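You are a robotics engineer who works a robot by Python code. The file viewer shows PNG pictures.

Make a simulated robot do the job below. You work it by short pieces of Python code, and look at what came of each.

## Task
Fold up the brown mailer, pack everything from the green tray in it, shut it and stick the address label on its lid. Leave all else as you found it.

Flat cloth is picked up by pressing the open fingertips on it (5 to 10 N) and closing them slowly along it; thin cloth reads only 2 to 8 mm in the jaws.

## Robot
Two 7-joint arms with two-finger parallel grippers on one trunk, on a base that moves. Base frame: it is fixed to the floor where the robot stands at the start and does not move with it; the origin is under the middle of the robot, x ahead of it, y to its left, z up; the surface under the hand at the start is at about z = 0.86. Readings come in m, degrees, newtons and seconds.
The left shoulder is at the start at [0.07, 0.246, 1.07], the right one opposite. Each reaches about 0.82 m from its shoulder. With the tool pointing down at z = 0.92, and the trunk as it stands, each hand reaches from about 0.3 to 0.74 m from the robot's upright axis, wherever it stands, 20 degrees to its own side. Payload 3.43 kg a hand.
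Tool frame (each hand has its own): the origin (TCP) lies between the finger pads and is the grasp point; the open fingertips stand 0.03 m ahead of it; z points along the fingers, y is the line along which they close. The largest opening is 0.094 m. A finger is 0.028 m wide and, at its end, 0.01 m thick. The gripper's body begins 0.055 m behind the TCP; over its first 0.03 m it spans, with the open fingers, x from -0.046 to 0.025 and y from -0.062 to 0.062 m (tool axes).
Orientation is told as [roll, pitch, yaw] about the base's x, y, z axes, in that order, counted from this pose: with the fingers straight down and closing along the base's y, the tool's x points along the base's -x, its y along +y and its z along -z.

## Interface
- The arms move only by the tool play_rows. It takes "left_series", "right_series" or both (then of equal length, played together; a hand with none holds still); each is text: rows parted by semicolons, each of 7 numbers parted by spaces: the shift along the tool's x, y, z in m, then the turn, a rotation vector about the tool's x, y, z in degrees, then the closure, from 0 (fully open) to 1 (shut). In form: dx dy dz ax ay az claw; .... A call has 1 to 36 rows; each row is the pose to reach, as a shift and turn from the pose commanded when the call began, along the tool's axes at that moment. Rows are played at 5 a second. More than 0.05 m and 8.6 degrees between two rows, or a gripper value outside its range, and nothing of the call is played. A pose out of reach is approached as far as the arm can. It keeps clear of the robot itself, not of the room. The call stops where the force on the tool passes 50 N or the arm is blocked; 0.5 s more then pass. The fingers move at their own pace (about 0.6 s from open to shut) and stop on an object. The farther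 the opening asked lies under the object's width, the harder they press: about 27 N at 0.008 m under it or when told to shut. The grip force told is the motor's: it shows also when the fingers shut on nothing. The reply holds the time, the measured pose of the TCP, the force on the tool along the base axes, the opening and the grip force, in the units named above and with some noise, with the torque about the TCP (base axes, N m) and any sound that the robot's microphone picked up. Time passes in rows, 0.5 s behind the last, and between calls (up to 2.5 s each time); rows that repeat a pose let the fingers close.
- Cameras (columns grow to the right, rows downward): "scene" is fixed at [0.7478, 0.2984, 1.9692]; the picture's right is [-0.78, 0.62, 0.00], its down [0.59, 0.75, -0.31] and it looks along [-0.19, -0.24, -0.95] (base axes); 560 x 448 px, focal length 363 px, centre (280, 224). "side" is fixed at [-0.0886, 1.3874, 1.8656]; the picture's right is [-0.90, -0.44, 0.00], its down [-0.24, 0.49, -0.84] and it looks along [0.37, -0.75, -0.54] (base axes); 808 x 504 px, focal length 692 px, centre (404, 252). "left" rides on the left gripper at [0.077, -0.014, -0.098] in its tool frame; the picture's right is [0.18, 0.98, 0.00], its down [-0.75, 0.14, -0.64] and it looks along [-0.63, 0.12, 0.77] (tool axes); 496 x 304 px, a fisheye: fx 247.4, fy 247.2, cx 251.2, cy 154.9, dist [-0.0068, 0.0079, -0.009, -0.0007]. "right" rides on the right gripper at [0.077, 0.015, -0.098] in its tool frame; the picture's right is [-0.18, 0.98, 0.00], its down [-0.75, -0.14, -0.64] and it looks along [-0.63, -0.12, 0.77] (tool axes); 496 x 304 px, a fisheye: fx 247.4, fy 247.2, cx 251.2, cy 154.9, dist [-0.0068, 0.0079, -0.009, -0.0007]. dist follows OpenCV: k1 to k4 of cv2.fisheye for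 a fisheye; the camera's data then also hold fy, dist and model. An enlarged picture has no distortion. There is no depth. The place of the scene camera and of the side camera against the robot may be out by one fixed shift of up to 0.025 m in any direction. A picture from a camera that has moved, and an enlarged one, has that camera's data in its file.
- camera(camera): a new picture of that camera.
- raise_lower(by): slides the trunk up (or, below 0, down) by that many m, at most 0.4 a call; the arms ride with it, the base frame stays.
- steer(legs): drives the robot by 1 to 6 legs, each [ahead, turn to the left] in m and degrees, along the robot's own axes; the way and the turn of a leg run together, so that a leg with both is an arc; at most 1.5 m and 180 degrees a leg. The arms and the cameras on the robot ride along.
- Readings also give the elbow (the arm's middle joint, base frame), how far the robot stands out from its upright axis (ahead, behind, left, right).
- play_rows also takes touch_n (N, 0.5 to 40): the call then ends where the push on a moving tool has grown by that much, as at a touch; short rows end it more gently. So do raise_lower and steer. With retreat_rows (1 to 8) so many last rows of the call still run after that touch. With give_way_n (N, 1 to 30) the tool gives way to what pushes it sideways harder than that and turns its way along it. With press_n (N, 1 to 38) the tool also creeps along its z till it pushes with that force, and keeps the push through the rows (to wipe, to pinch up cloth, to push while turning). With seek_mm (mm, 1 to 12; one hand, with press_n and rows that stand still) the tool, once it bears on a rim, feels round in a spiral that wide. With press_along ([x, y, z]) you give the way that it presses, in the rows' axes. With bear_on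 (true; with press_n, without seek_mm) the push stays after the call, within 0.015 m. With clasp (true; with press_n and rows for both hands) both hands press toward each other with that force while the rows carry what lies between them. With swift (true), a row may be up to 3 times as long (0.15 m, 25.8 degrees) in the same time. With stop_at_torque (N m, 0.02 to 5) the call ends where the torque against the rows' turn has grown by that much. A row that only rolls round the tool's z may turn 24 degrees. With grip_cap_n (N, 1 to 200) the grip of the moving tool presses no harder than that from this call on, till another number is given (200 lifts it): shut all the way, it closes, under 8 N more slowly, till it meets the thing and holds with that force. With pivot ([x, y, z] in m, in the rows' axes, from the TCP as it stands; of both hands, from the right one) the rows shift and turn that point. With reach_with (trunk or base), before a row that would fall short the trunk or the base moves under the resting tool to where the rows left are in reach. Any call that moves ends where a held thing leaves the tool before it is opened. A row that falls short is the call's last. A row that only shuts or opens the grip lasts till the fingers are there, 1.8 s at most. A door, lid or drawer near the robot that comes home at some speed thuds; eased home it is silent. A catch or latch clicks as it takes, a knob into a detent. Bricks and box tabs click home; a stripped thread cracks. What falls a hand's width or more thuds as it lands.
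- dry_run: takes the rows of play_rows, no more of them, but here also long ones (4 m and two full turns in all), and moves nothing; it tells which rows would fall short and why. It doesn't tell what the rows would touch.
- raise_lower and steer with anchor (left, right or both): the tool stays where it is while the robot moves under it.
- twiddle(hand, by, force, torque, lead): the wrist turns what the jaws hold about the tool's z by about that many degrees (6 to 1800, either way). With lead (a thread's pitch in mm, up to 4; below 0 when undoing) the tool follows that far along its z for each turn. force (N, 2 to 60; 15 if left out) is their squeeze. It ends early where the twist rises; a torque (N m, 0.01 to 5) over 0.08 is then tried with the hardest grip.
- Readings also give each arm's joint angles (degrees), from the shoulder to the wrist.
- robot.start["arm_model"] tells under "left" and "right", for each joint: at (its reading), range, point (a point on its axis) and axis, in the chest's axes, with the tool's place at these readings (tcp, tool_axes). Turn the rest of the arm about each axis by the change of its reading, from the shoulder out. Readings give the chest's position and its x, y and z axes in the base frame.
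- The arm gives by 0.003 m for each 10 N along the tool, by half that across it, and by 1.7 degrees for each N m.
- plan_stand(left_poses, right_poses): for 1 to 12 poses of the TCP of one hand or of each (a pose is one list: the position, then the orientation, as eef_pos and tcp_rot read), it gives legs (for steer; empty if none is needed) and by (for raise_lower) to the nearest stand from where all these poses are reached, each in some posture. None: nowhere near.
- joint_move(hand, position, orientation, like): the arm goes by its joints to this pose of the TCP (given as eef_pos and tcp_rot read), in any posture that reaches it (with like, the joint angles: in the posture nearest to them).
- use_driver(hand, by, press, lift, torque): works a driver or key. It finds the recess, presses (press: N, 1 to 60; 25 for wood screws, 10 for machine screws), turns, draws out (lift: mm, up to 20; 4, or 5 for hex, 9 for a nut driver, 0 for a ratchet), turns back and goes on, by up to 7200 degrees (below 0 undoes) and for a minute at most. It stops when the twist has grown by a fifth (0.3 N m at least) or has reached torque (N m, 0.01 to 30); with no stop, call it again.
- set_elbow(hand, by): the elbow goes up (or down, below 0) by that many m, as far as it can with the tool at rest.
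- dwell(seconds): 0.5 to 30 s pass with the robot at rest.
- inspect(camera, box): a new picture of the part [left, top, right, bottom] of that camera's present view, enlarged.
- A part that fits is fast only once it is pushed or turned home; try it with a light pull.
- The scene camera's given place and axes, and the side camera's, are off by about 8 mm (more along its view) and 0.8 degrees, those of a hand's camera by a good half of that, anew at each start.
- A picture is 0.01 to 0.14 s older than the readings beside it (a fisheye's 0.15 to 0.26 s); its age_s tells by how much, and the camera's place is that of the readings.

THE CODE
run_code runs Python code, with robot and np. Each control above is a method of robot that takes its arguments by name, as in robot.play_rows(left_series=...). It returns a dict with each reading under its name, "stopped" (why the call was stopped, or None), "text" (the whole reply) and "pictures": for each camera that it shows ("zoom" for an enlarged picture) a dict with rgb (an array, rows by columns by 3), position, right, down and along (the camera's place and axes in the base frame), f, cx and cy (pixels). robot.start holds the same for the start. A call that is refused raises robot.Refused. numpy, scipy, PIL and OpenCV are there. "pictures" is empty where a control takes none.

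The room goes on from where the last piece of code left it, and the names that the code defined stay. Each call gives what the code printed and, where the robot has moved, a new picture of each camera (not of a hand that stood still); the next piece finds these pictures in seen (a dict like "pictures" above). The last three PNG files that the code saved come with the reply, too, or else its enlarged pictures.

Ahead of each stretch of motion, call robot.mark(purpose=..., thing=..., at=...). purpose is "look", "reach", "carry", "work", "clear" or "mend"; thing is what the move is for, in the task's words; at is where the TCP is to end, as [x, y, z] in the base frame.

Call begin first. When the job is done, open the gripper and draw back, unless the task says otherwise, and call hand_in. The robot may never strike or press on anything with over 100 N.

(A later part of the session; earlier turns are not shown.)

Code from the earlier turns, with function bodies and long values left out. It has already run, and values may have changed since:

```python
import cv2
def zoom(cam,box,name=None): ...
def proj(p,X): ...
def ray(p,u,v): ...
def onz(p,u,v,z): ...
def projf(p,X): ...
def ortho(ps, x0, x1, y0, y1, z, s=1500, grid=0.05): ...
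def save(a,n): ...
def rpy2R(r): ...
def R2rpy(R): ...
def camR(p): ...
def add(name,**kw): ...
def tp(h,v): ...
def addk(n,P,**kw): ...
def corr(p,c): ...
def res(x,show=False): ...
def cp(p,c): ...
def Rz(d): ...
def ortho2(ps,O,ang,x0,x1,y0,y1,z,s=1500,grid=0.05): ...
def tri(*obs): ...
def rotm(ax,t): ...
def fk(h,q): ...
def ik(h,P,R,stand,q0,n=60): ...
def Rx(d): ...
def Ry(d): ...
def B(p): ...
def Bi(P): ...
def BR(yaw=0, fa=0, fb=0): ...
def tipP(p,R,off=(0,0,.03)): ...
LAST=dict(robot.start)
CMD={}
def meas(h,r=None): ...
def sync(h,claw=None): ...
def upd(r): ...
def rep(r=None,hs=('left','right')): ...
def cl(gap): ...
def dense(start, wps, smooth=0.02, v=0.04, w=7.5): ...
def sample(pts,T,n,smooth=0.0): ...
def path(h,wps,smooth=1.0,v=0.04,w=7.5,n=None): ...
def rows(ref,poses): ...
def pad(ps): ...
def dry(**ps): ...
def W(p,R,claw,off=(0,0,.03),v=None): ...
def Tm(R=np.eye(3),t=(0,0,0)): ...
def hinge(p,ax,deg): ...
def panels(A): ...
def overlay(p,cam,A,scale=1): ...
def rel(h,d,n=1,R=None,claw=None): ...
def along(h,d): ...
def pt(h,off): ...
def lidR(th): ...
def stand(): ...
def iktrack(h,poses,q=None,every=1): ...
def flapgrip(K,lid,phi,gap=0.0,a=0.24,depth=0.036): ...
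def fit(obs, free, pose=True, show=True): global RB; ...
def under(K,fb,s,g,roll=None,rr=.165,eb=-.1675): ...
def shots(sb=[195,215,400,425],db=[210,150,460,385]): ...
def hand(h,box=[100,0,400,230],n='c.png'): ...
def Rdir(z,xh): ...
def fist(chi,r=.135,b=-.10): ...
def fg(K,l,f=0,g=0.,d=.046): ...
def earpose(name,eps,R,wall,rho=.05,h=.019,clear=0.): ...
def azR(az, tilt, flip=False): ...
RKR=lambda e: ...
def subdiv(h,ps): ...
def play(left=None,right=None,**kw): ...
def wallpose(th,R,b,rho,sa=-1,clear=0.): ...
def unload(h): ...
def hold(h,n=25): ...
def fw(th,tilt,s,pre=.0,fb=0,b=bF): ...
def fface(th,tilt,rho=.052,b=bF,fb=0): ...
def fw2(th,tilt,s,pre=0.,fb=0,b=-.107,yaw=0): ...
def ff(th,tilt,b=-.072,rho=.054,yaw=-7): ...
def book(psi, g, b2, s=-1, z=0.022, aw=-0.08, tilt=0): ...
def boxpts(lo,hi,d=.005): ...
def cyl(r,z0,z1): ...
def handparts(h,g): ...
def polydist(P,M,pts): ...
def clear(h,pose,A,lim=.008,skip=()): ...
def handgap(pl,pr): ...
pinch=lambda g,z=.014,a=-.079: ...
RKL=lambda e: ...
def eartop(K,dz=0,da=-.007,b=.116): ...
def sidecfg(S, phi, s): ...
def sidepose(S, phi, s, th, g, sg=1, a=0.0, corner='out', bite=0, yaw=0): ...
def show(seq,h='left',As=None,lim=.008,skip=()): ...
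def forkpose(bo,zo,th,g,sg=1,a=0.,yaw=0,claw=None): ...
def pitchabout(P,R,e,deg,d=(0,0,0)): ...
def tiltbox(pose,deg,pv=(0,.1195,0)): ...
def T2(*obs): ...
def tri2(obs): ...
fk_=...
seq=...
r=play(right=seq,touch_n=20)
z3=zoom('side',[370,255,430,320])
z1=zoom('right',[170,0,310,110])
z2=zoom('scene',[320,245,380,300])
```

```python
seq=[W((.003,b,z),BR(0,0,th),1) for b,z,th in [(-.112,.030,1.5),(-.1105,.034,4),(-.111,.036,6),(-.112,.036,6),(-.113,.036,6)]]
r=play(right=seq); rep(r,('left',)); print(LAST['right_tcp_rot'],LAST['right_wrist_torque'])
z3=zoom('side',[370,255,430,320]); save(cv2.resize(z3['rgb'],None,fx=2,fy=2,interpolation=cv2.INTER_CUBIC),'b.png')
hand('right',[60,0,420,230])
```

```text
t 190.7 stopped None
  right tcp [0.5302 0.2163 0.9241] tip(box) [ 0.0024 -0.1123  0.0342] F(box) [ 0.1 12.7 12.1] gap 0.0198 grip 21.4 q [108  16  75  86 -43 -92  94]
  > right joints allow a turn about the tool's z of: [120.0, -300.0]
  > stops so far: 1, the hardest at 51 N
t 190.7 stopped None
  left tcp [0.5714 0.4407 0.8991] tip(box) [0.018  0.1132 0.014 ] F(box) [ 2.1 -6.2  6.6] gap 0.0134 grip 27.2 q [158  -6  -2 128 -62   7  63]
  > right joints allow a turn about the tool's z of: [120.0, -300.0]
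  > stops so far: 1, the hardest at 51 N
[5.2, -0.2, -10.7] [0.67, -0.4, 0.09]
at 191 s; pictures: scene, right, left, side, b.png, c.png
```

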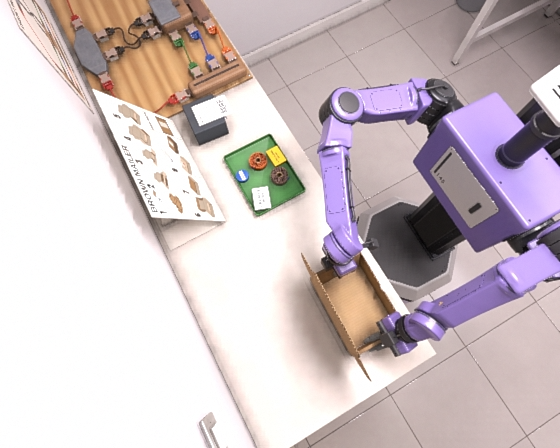

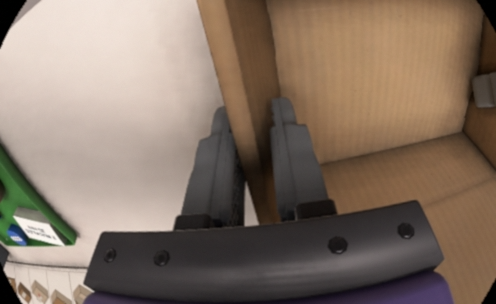

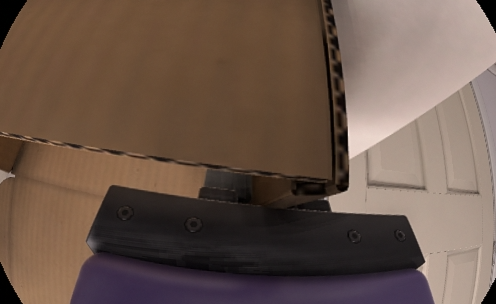

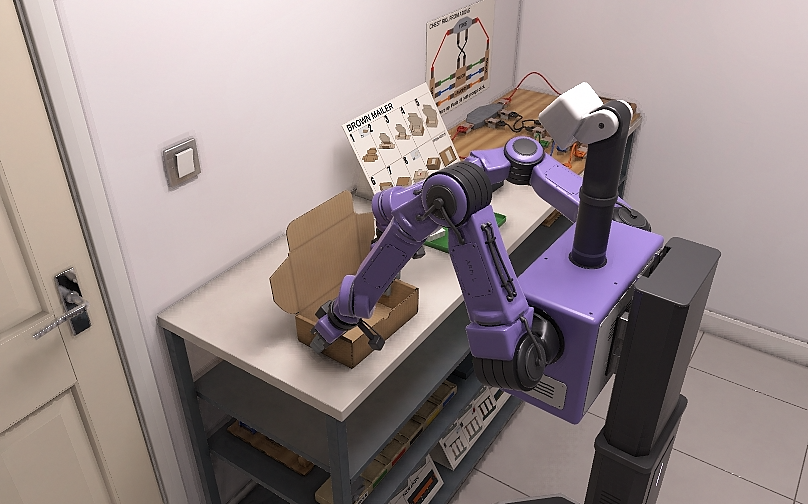

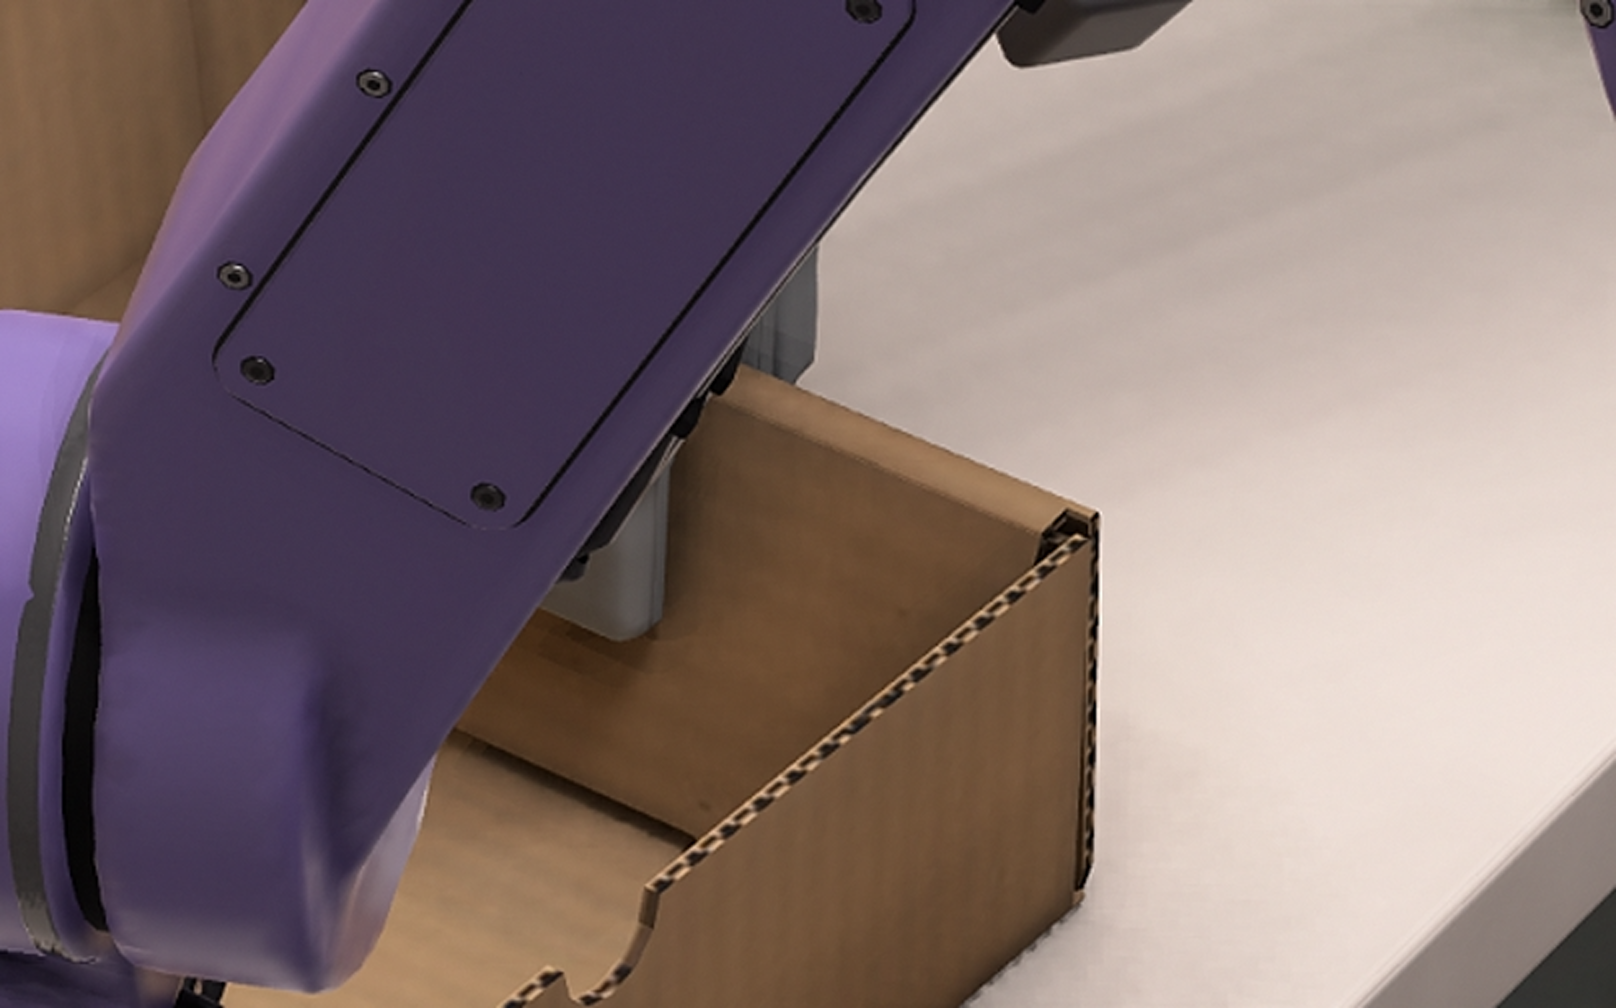

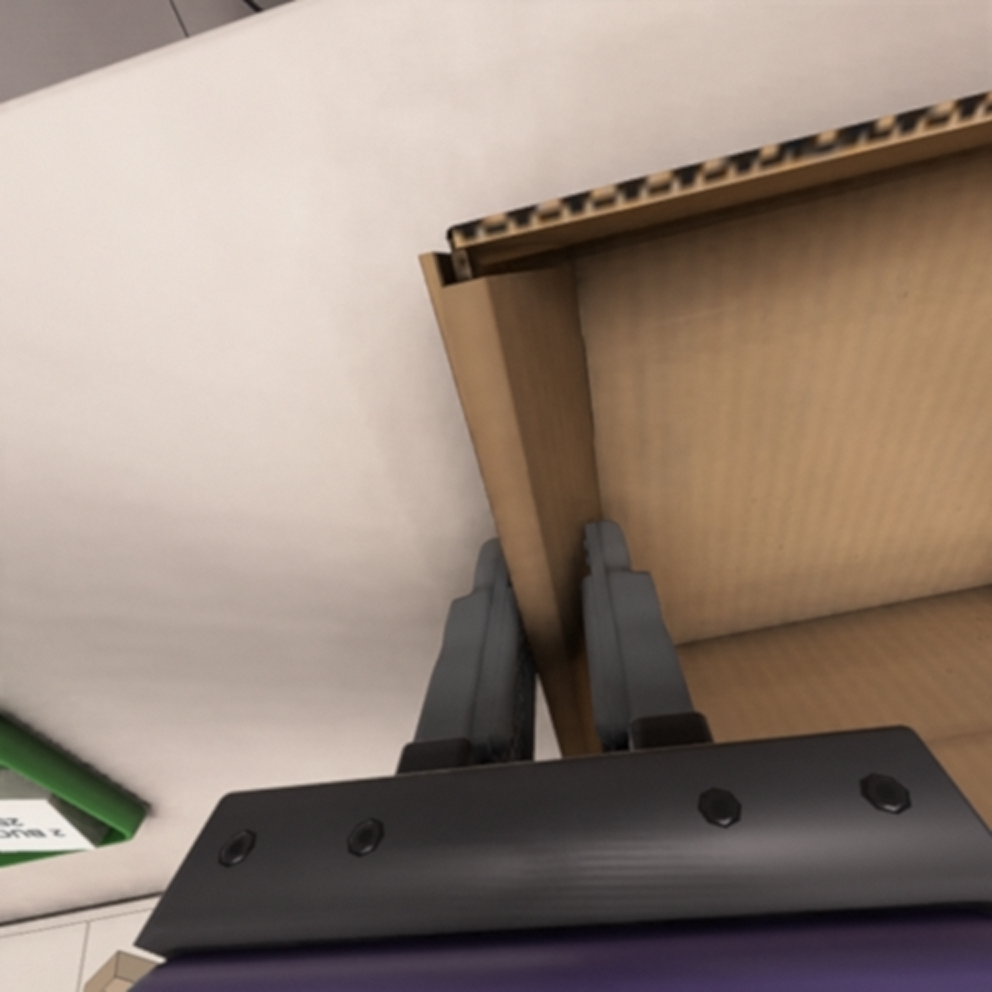

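```python
def _play(left=None,right=None,quiet=False,**kw):
    ps,n=pad({h:p for h,p in (('left',left),('right',right)) if p})
    k=int(np.ceil(n/36)); cuts=np.linspace(0,n,k+1).round().astype(int)
    for i in range(k):
        seg={h:p[cuts[i]:cuts[i+1]] for h,p in ps.items()}
        r=upd(robot.play_rows(**{h+'_series':rows(CMD[h],p) for h,p in seg.items()},**kw))
        for h,p in seg.items():
            CMD[h]=p[-1]; e=np.linalg.norm(meas(h)[0]-p[-1][0])
            if r['stopped'] or 'give_way_n' in kw: sync(h)
            elif 'press_n' in kw:
                Pm,Rm=meas(h); F=np.array(r[h+'_ft_force']); CMD[h]=(Pm-F*np.array([.0004,.0004,.00045]),p[-1][1],p[-1][2])
            elif e>0.008: print('!! %s is %.1f mm from its aim'%(h,e*1000))
        if r['stopped']: break
    if not quiet: rep(r,tuple(ps))
    return r
Pt,Rt,_=forkpose(.1205,.025,0,.0125,sg=-1,a=.003); Pm=np.array([0.5325,0.2218,0.9244]); Rm=rpy2R([2.6,0,-10.4])
Ps,Rs,_=seq[-1]
CMD['right']=(Pt+Rt@Rm.T@(Ps-Pm),Rt@Rm.T@Rs,1); show([CMD['right']],'right',lim=-1)
seq=[W((.003,b,z),BR(0,0,th),1) for b,z,th in [(-.1155,.031,4.5),(-.1125,.035,6),(-.112,.037,7.5),(-.1125,.037,7.5),(-.1135,.037,7.5)]]
r=play(right=seq); rep(r,('left',)); print(LAST['right_tcp_rot'],LAST['right_wrist_torque'])
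z3=zoom('side',[370,255,430,320]); save(cv2.resize(z3['rgb'],None,fx=2,fy=2,interpolation=cv2.INTER_CUBIC),'b.png')
hand('right',[60,0,420,230])
```

```text
0 [ 0.0024 -0.1194  0.0268] z [ 0.    0.06 -1.  ] g0.000 
t 192.1 stopped None
  right tcp [0.533  0.2148 0.9285] tip(box) [ 0.0053 -0.112   0.0388] F(box) [-0.4 -0.3 -0.4] gap 0.0176 grip 23.0 q [107  17  76  87 -43 -90  93]
  > right joints allow a turn about the tool's z of: [130.0, -300.0]
  > stops so far: 1, the hardest at 51 N
t 192.1 stopped None
  left tcp [0.5738 0.4411 0.8989] tip(box) [0.0204 0.1141 0.0138] F(box) [ 1.  -0.3  6.6] gap 0.0134 grip 26.5 q [158  -6  -2 128 -62   7  62]
  > right joints allow a turn about the tool's z of: [130.0, -300.0]
  > stops so far: 1, the hardest at 51 N
[7.5, 0.1, -10.4] [-0.02, -0.22, 0.2]
at 192 s; pictures: scene, side, b.png, c.png
```

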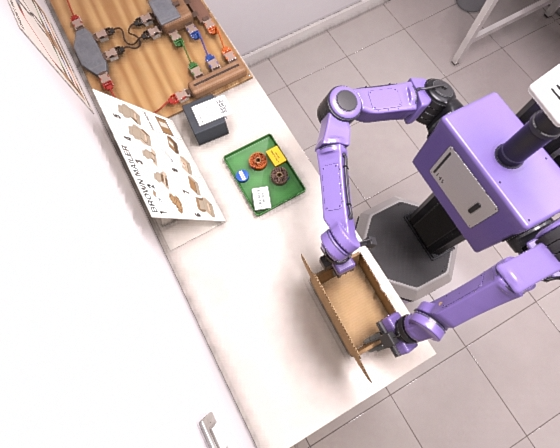

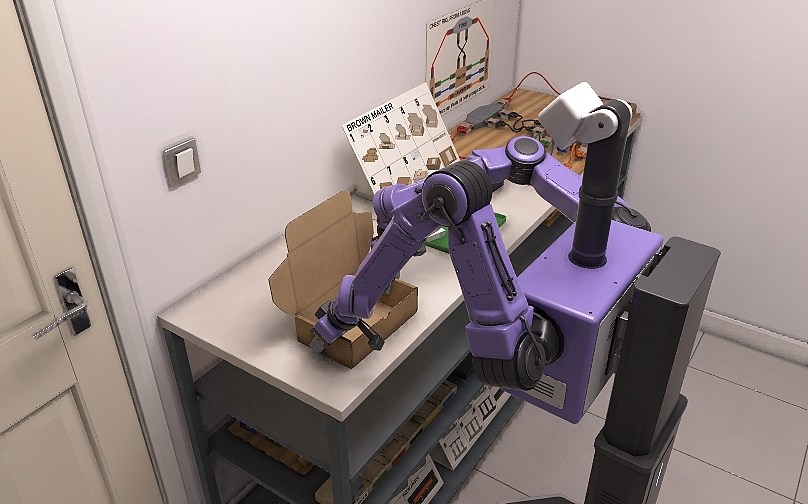

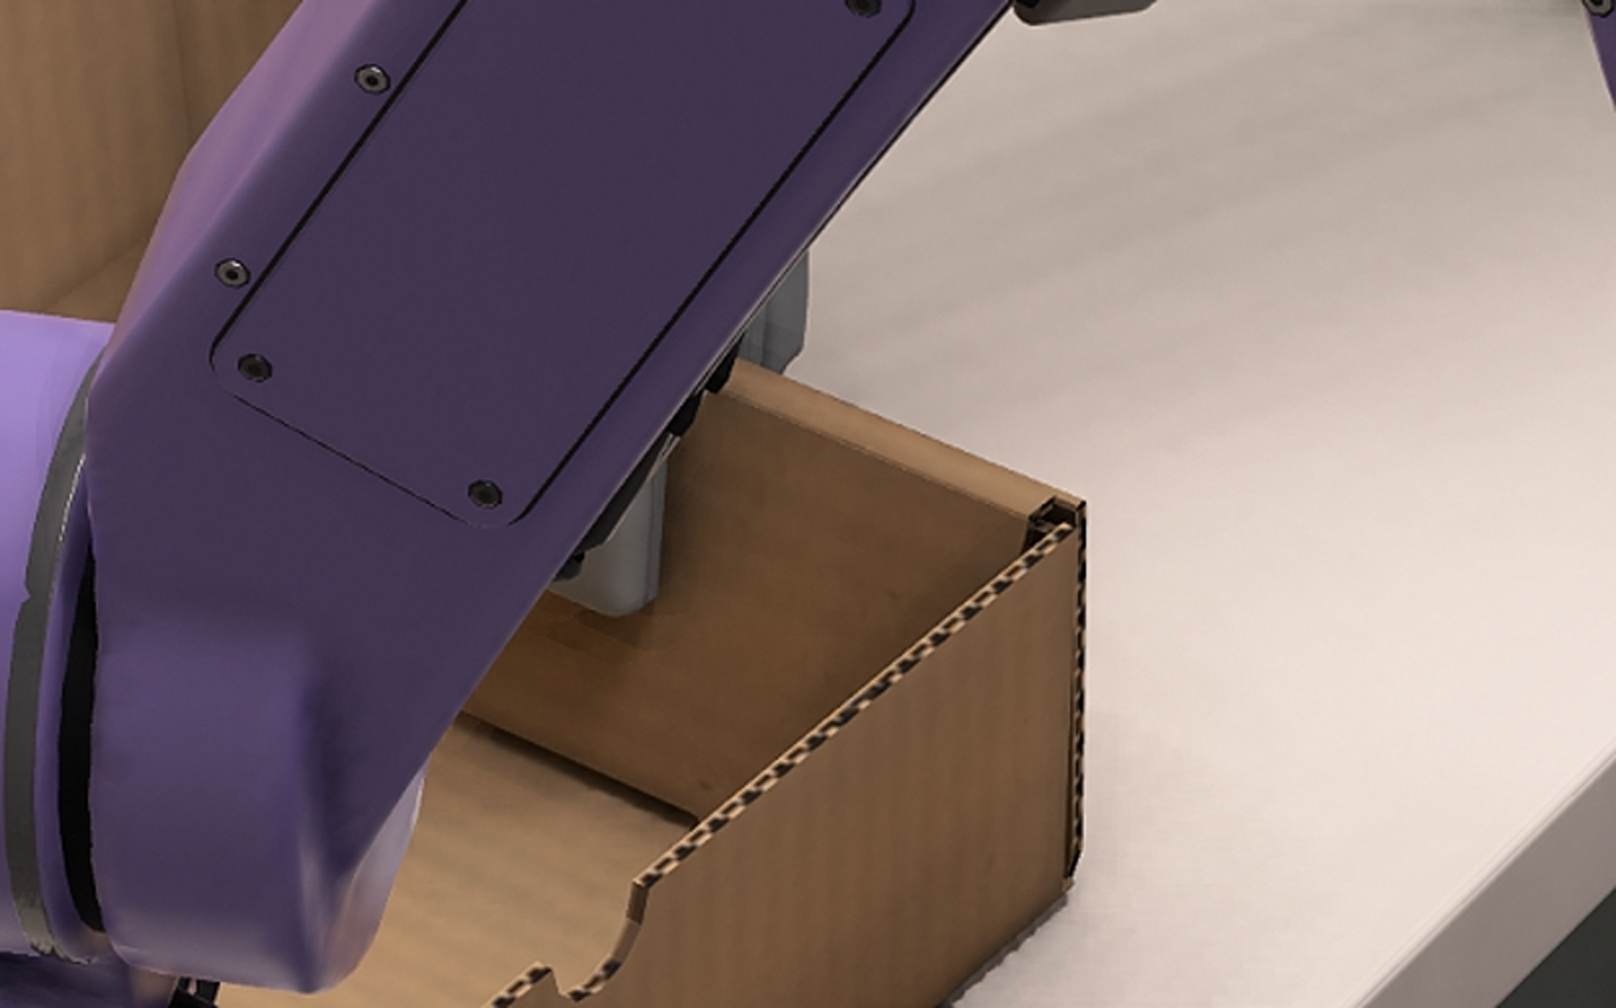

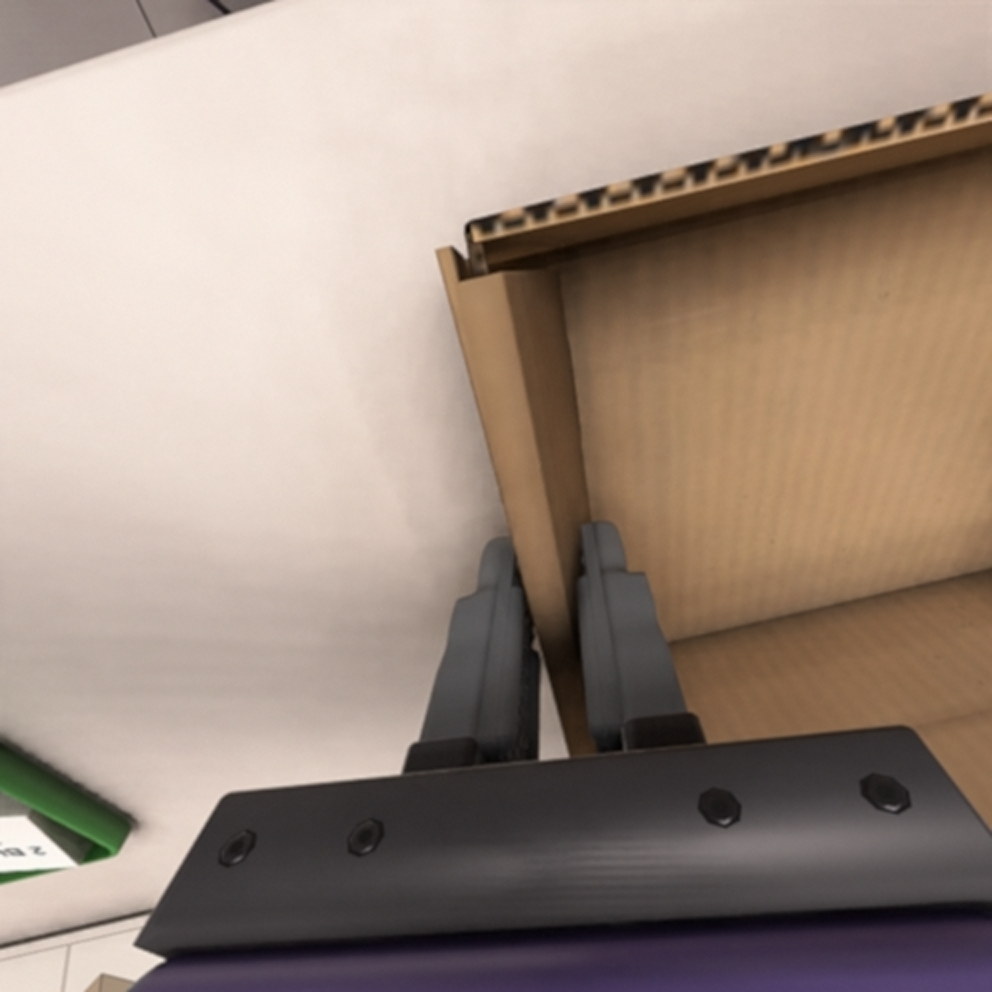

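```python
sync('right')
fk_=[(.1215,.037,7,.022),(.1215,.031,4.5,.022),(.1215,.025,2,.022),(.1215,.019,.5,.022),(.1215,.0145,0,.022),(.1215,.0145,0,.022),(.1212,.0155,0,.018)]
seq=[forkpose(*x,sg=-1,a=.005) for x in fk_]+[forkpose(.1208,.016,0,.0135,sg=-1,a=.005,claw=1)]*4
r=play(right=seq,touch_n=25); rep(r,('left',)); print(LAST['right_tcp_rot'],LAST['right_wrist_torque'])
z3=zoom('side',[370,255,430,320]); save(cv2.resize(z3['rgb'],None,fx=2,fy=2,interpolation=cv2.INTER_CUBIC),'b.png')
hand('right',[60,0,420,230])
```

```text
t 194.6 stopped None
  right tcp [0.5318 0.2198 0.9123] tip(box) [ 0.0035 -0.1101  0.0223] F(box) [ 4.6  5.4 15.3] gap 0.0214 grip 22.2 q [108  12  73  84 -43 -92  95]
  > right joints allow a turn about the tool's z of: [110.0, -300.0]
  > stops so far: 1, the hardest at 51 N
t 194.6 stopped None
  left tcp [0.5733 0.4414 0.899 ] tip(box) [0.0198 0.1143 0.0139] F(box) [ 0.2 -1.2  5.8] gap 0.0134 grip 27.4 q [158  -6  -2 128 -62   7  62]
  > right joints allow a turn about the tool's z of: [110.0, -300.0]
  > stops so far: 1, the hardest at 51 N
[2.1, -0.4, -10.7] [0.92, -0.02, 0.44]
at 195 s; pictures: scene, right, side, b.png, c.png
```

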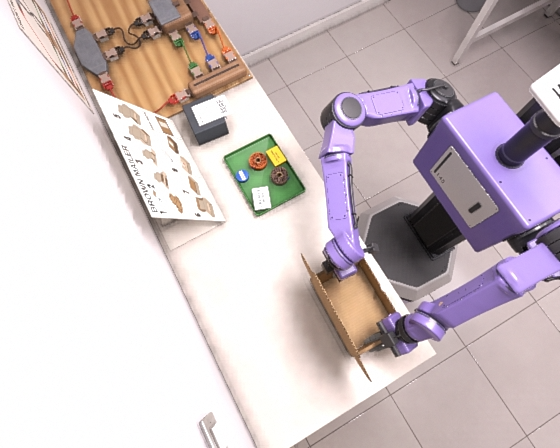

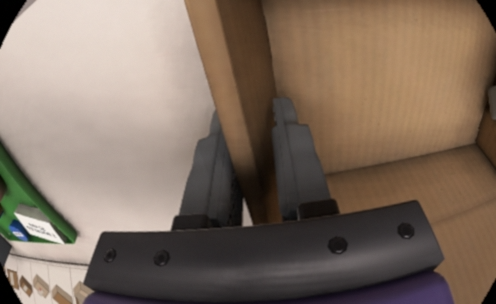

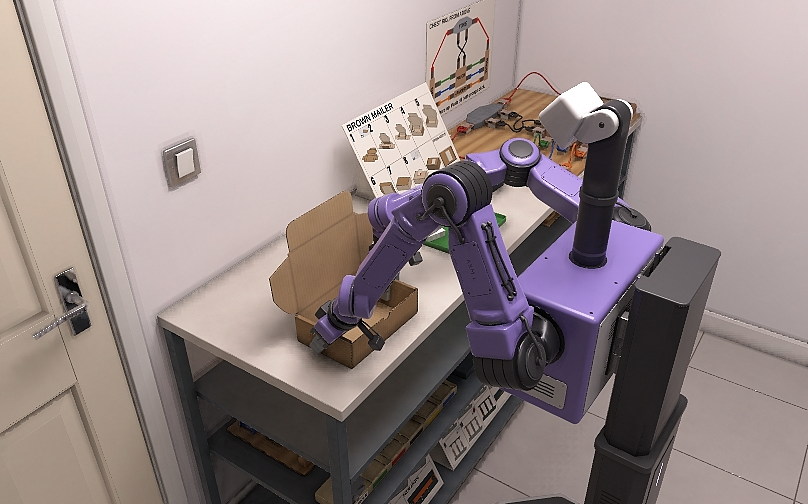

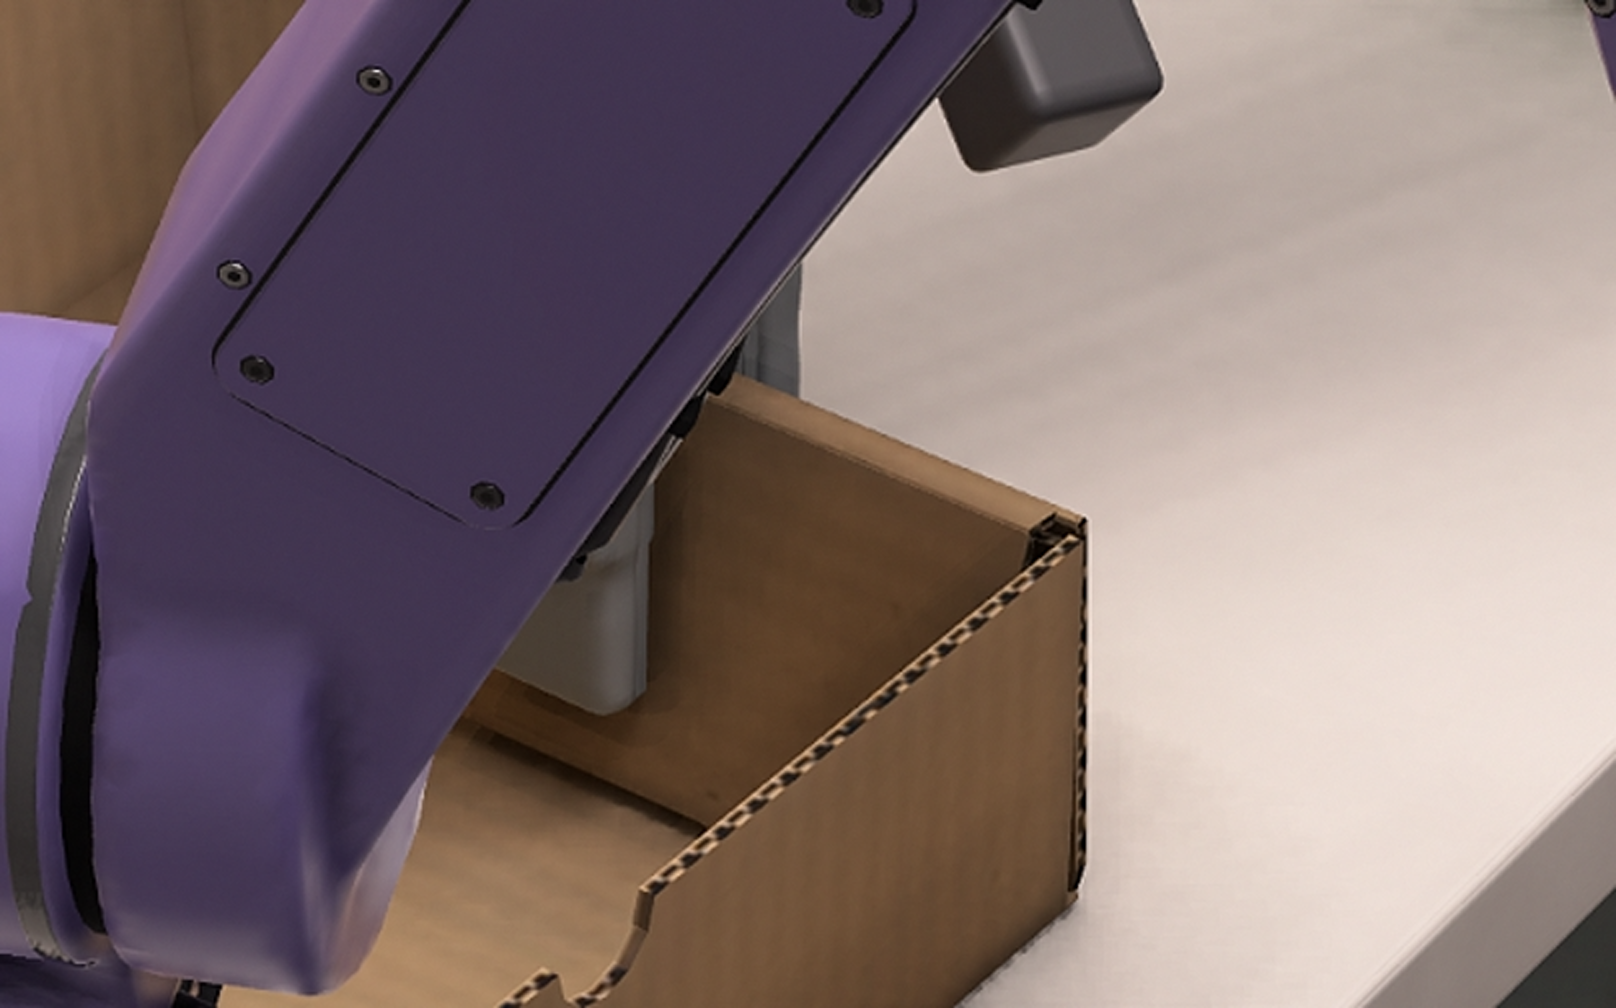

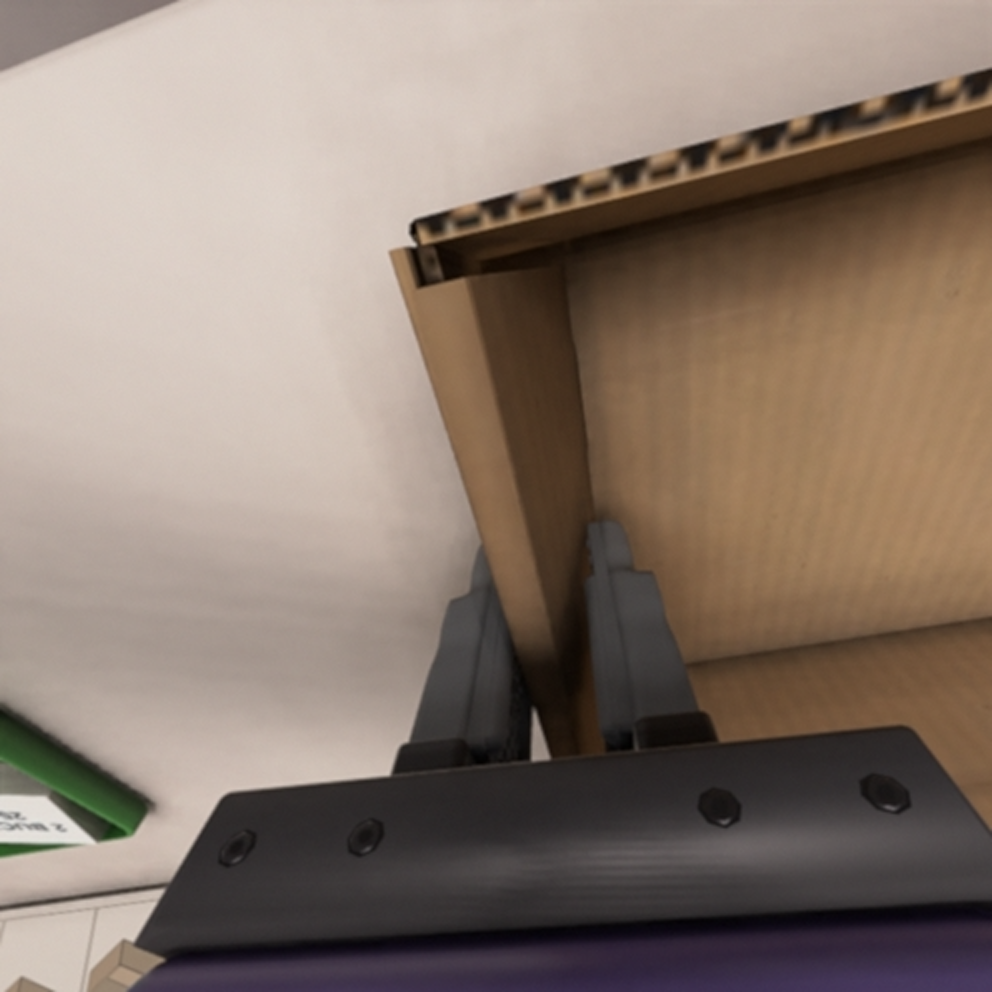

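```python
seq=[W((.0045,b,z),BR(0,0,th),1) for b,z,th in [(-.1125,.020,1),(-.1115,.023,2.5),(-.112,.024,3),(-.113,.024,3),(-.1135,.024,3),(-.1135,.024,3)]]
r=play(right=seq); rep(r,('left',)); print(LAST['right_tcp_rot'],LAST['right_wrist_torque'])
z3=zoom('side',[370,255,430,320]); save(cv2.resize(z3['rgb'],None,fx=2,fy=2,interpolation=cv2.INTER_CUBIC),'b.png')
hand('right',[60,0,420,230])
```

```text
t 195.9 stopped None
  right tcp [0.5307 0.2167 0.9125] tip(box) [ 0.0029 -0.1126  0.0226] F(box) [-1.1  1.4  0.7] gap 0.0159 grip 24.7 q [106  14  74  85 -44 -92  95]
  > right joints allow a turn about the tool's z of: [120.0, -300.0]
  > stops so far: 1, the hardest at 51 N
t 195.9 stopped None
  left tcp [0.5733 0.4415 0.899 ] tip(box) [0.0198 0.1144 0.0139] F(box) [ 0.8 -2.3  4.6] gap 0.0134 grip 26.7 q [158  -7  -2 128 -62   8  62]
  > right joints allow a turn about the tool's z of: [120.0, -300.0]
  > stops so far: 1, the hardest at 51 N
[3.7, -0.2, -10.7] [0.44, 0.06, 0.22]
at 196 s; pictures: scene, right, side, b.png, c.png
```

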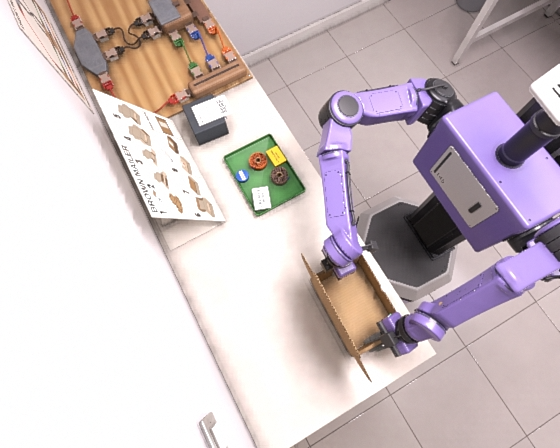

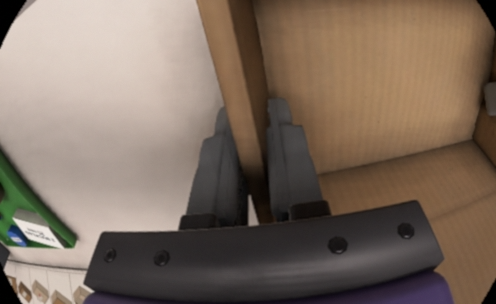

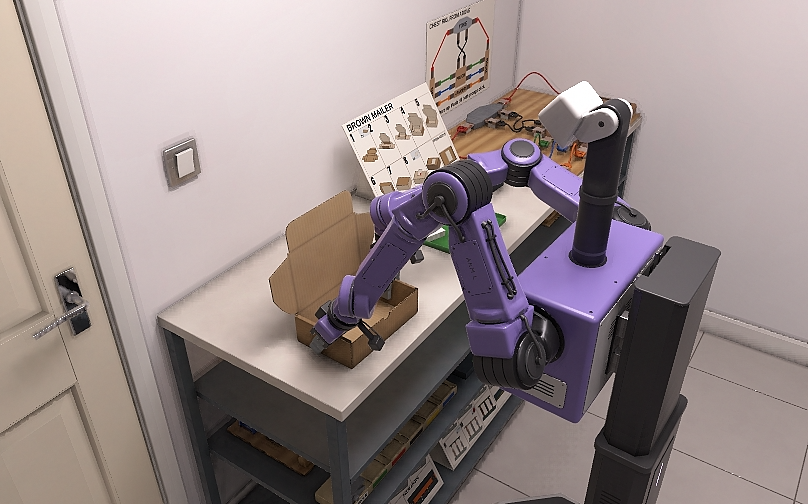

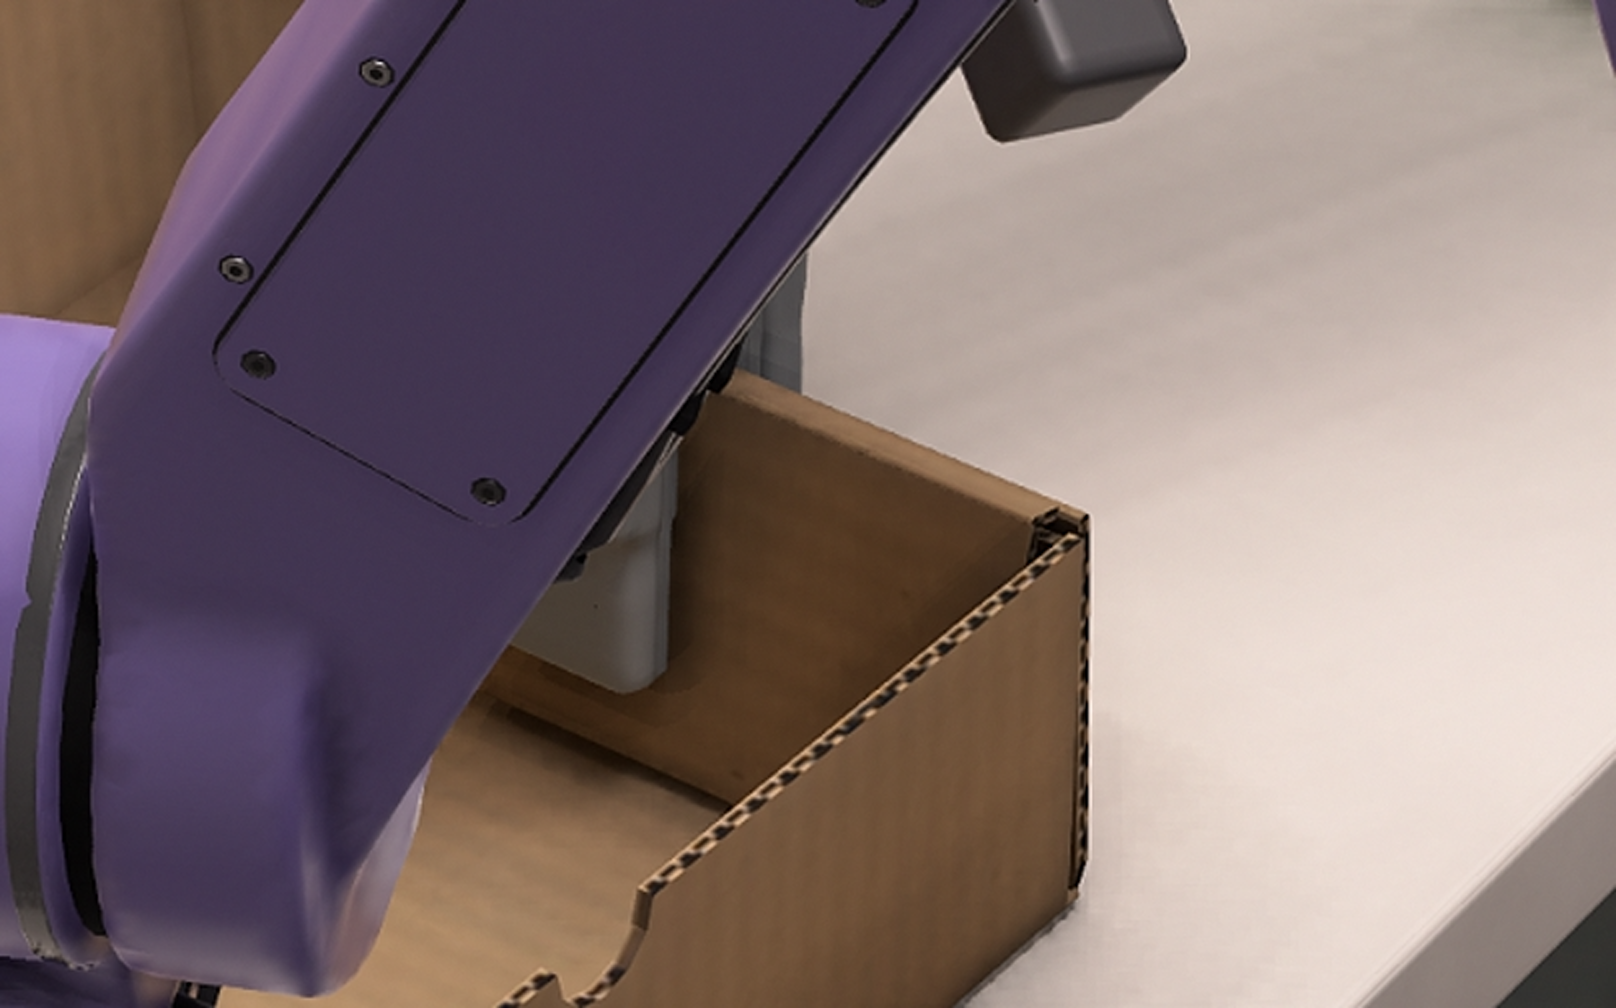

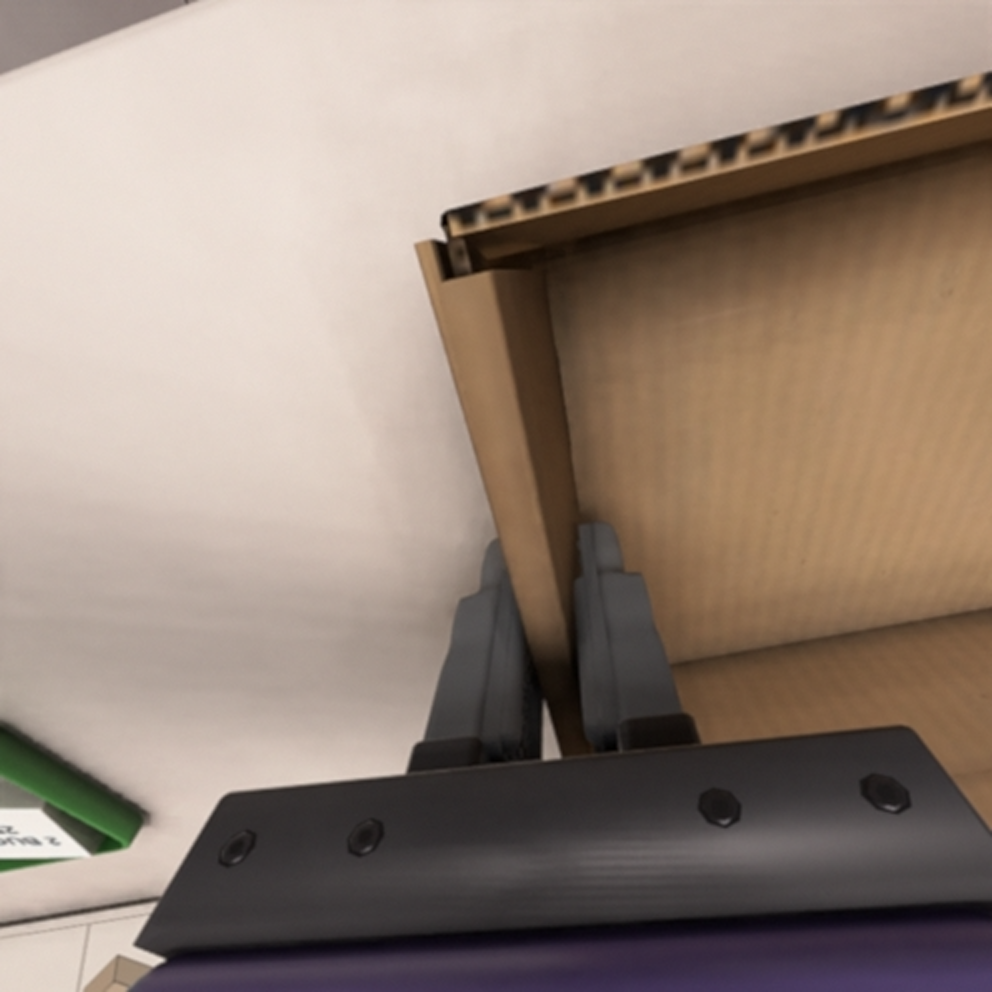

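```python
seq=[W((.0045,b,z),BR(0,0,th),c) for b,z,th,c in [(-.1135,.024,3,cl(.021)),(-.1145,.0235,0,cl(.021)),(-.1155,.023,-3,cl(.021)),(-.116,.023,-4.5,cl(.021)),(-.117,.023,-4.5,1),(-.118,.023,-4.5,1),(-.118,.023,-4.5,1),(-.1175,.0235,-3,1),(-.117,.0235,-1.5,1),(-.1165,.023,-1,1)]]
r=play(right=seq); rep(r,('left',)); print(LAST['right_tcp_rot'],LAST['right_wrist_torque'])
z3=zoom('side',[370,255,430,320]); save(cv2.resize(z3['rgb'],None,fx=2,fy=2,interpolation=cv2.INTER_CUBIC),'b.png')
hand('right',[60,0,420,230])
```

```text
t 198.3 stopped None
  right tcp [0.531  0.2149 0.9124] tip(box) [ 0.0034 -0.1166  0.0224] F(box) [-1.4  1.1  4.2] gap 0.0127 grip 24.2 q [108  11  73  83 -42 -96  97]
  > right joints allow a turn about the tool's z of: [110.0, -310.0]
  > stops so far: 1, the hardest at 51 N
t 198.3 stopped None
  left tcp [0.5719 0.4416 0.8979] tip(box) [0.0184 0.1142 0.0128] F(box) [2.2 0.9 7.7] gap 0.0134 grip 27.4 q [158  -6  -2 128 -62   7  62]
  > right joints allow a turn about the tool's z of: [110.0, -310.0]
  > stops so far: 1, the hardest at 51 N
[-0.8, 0.0, -10.9] [0.04, -0.2, 0.06]
at 198 s; pictures: scene, right, side, b.png, c.png
```

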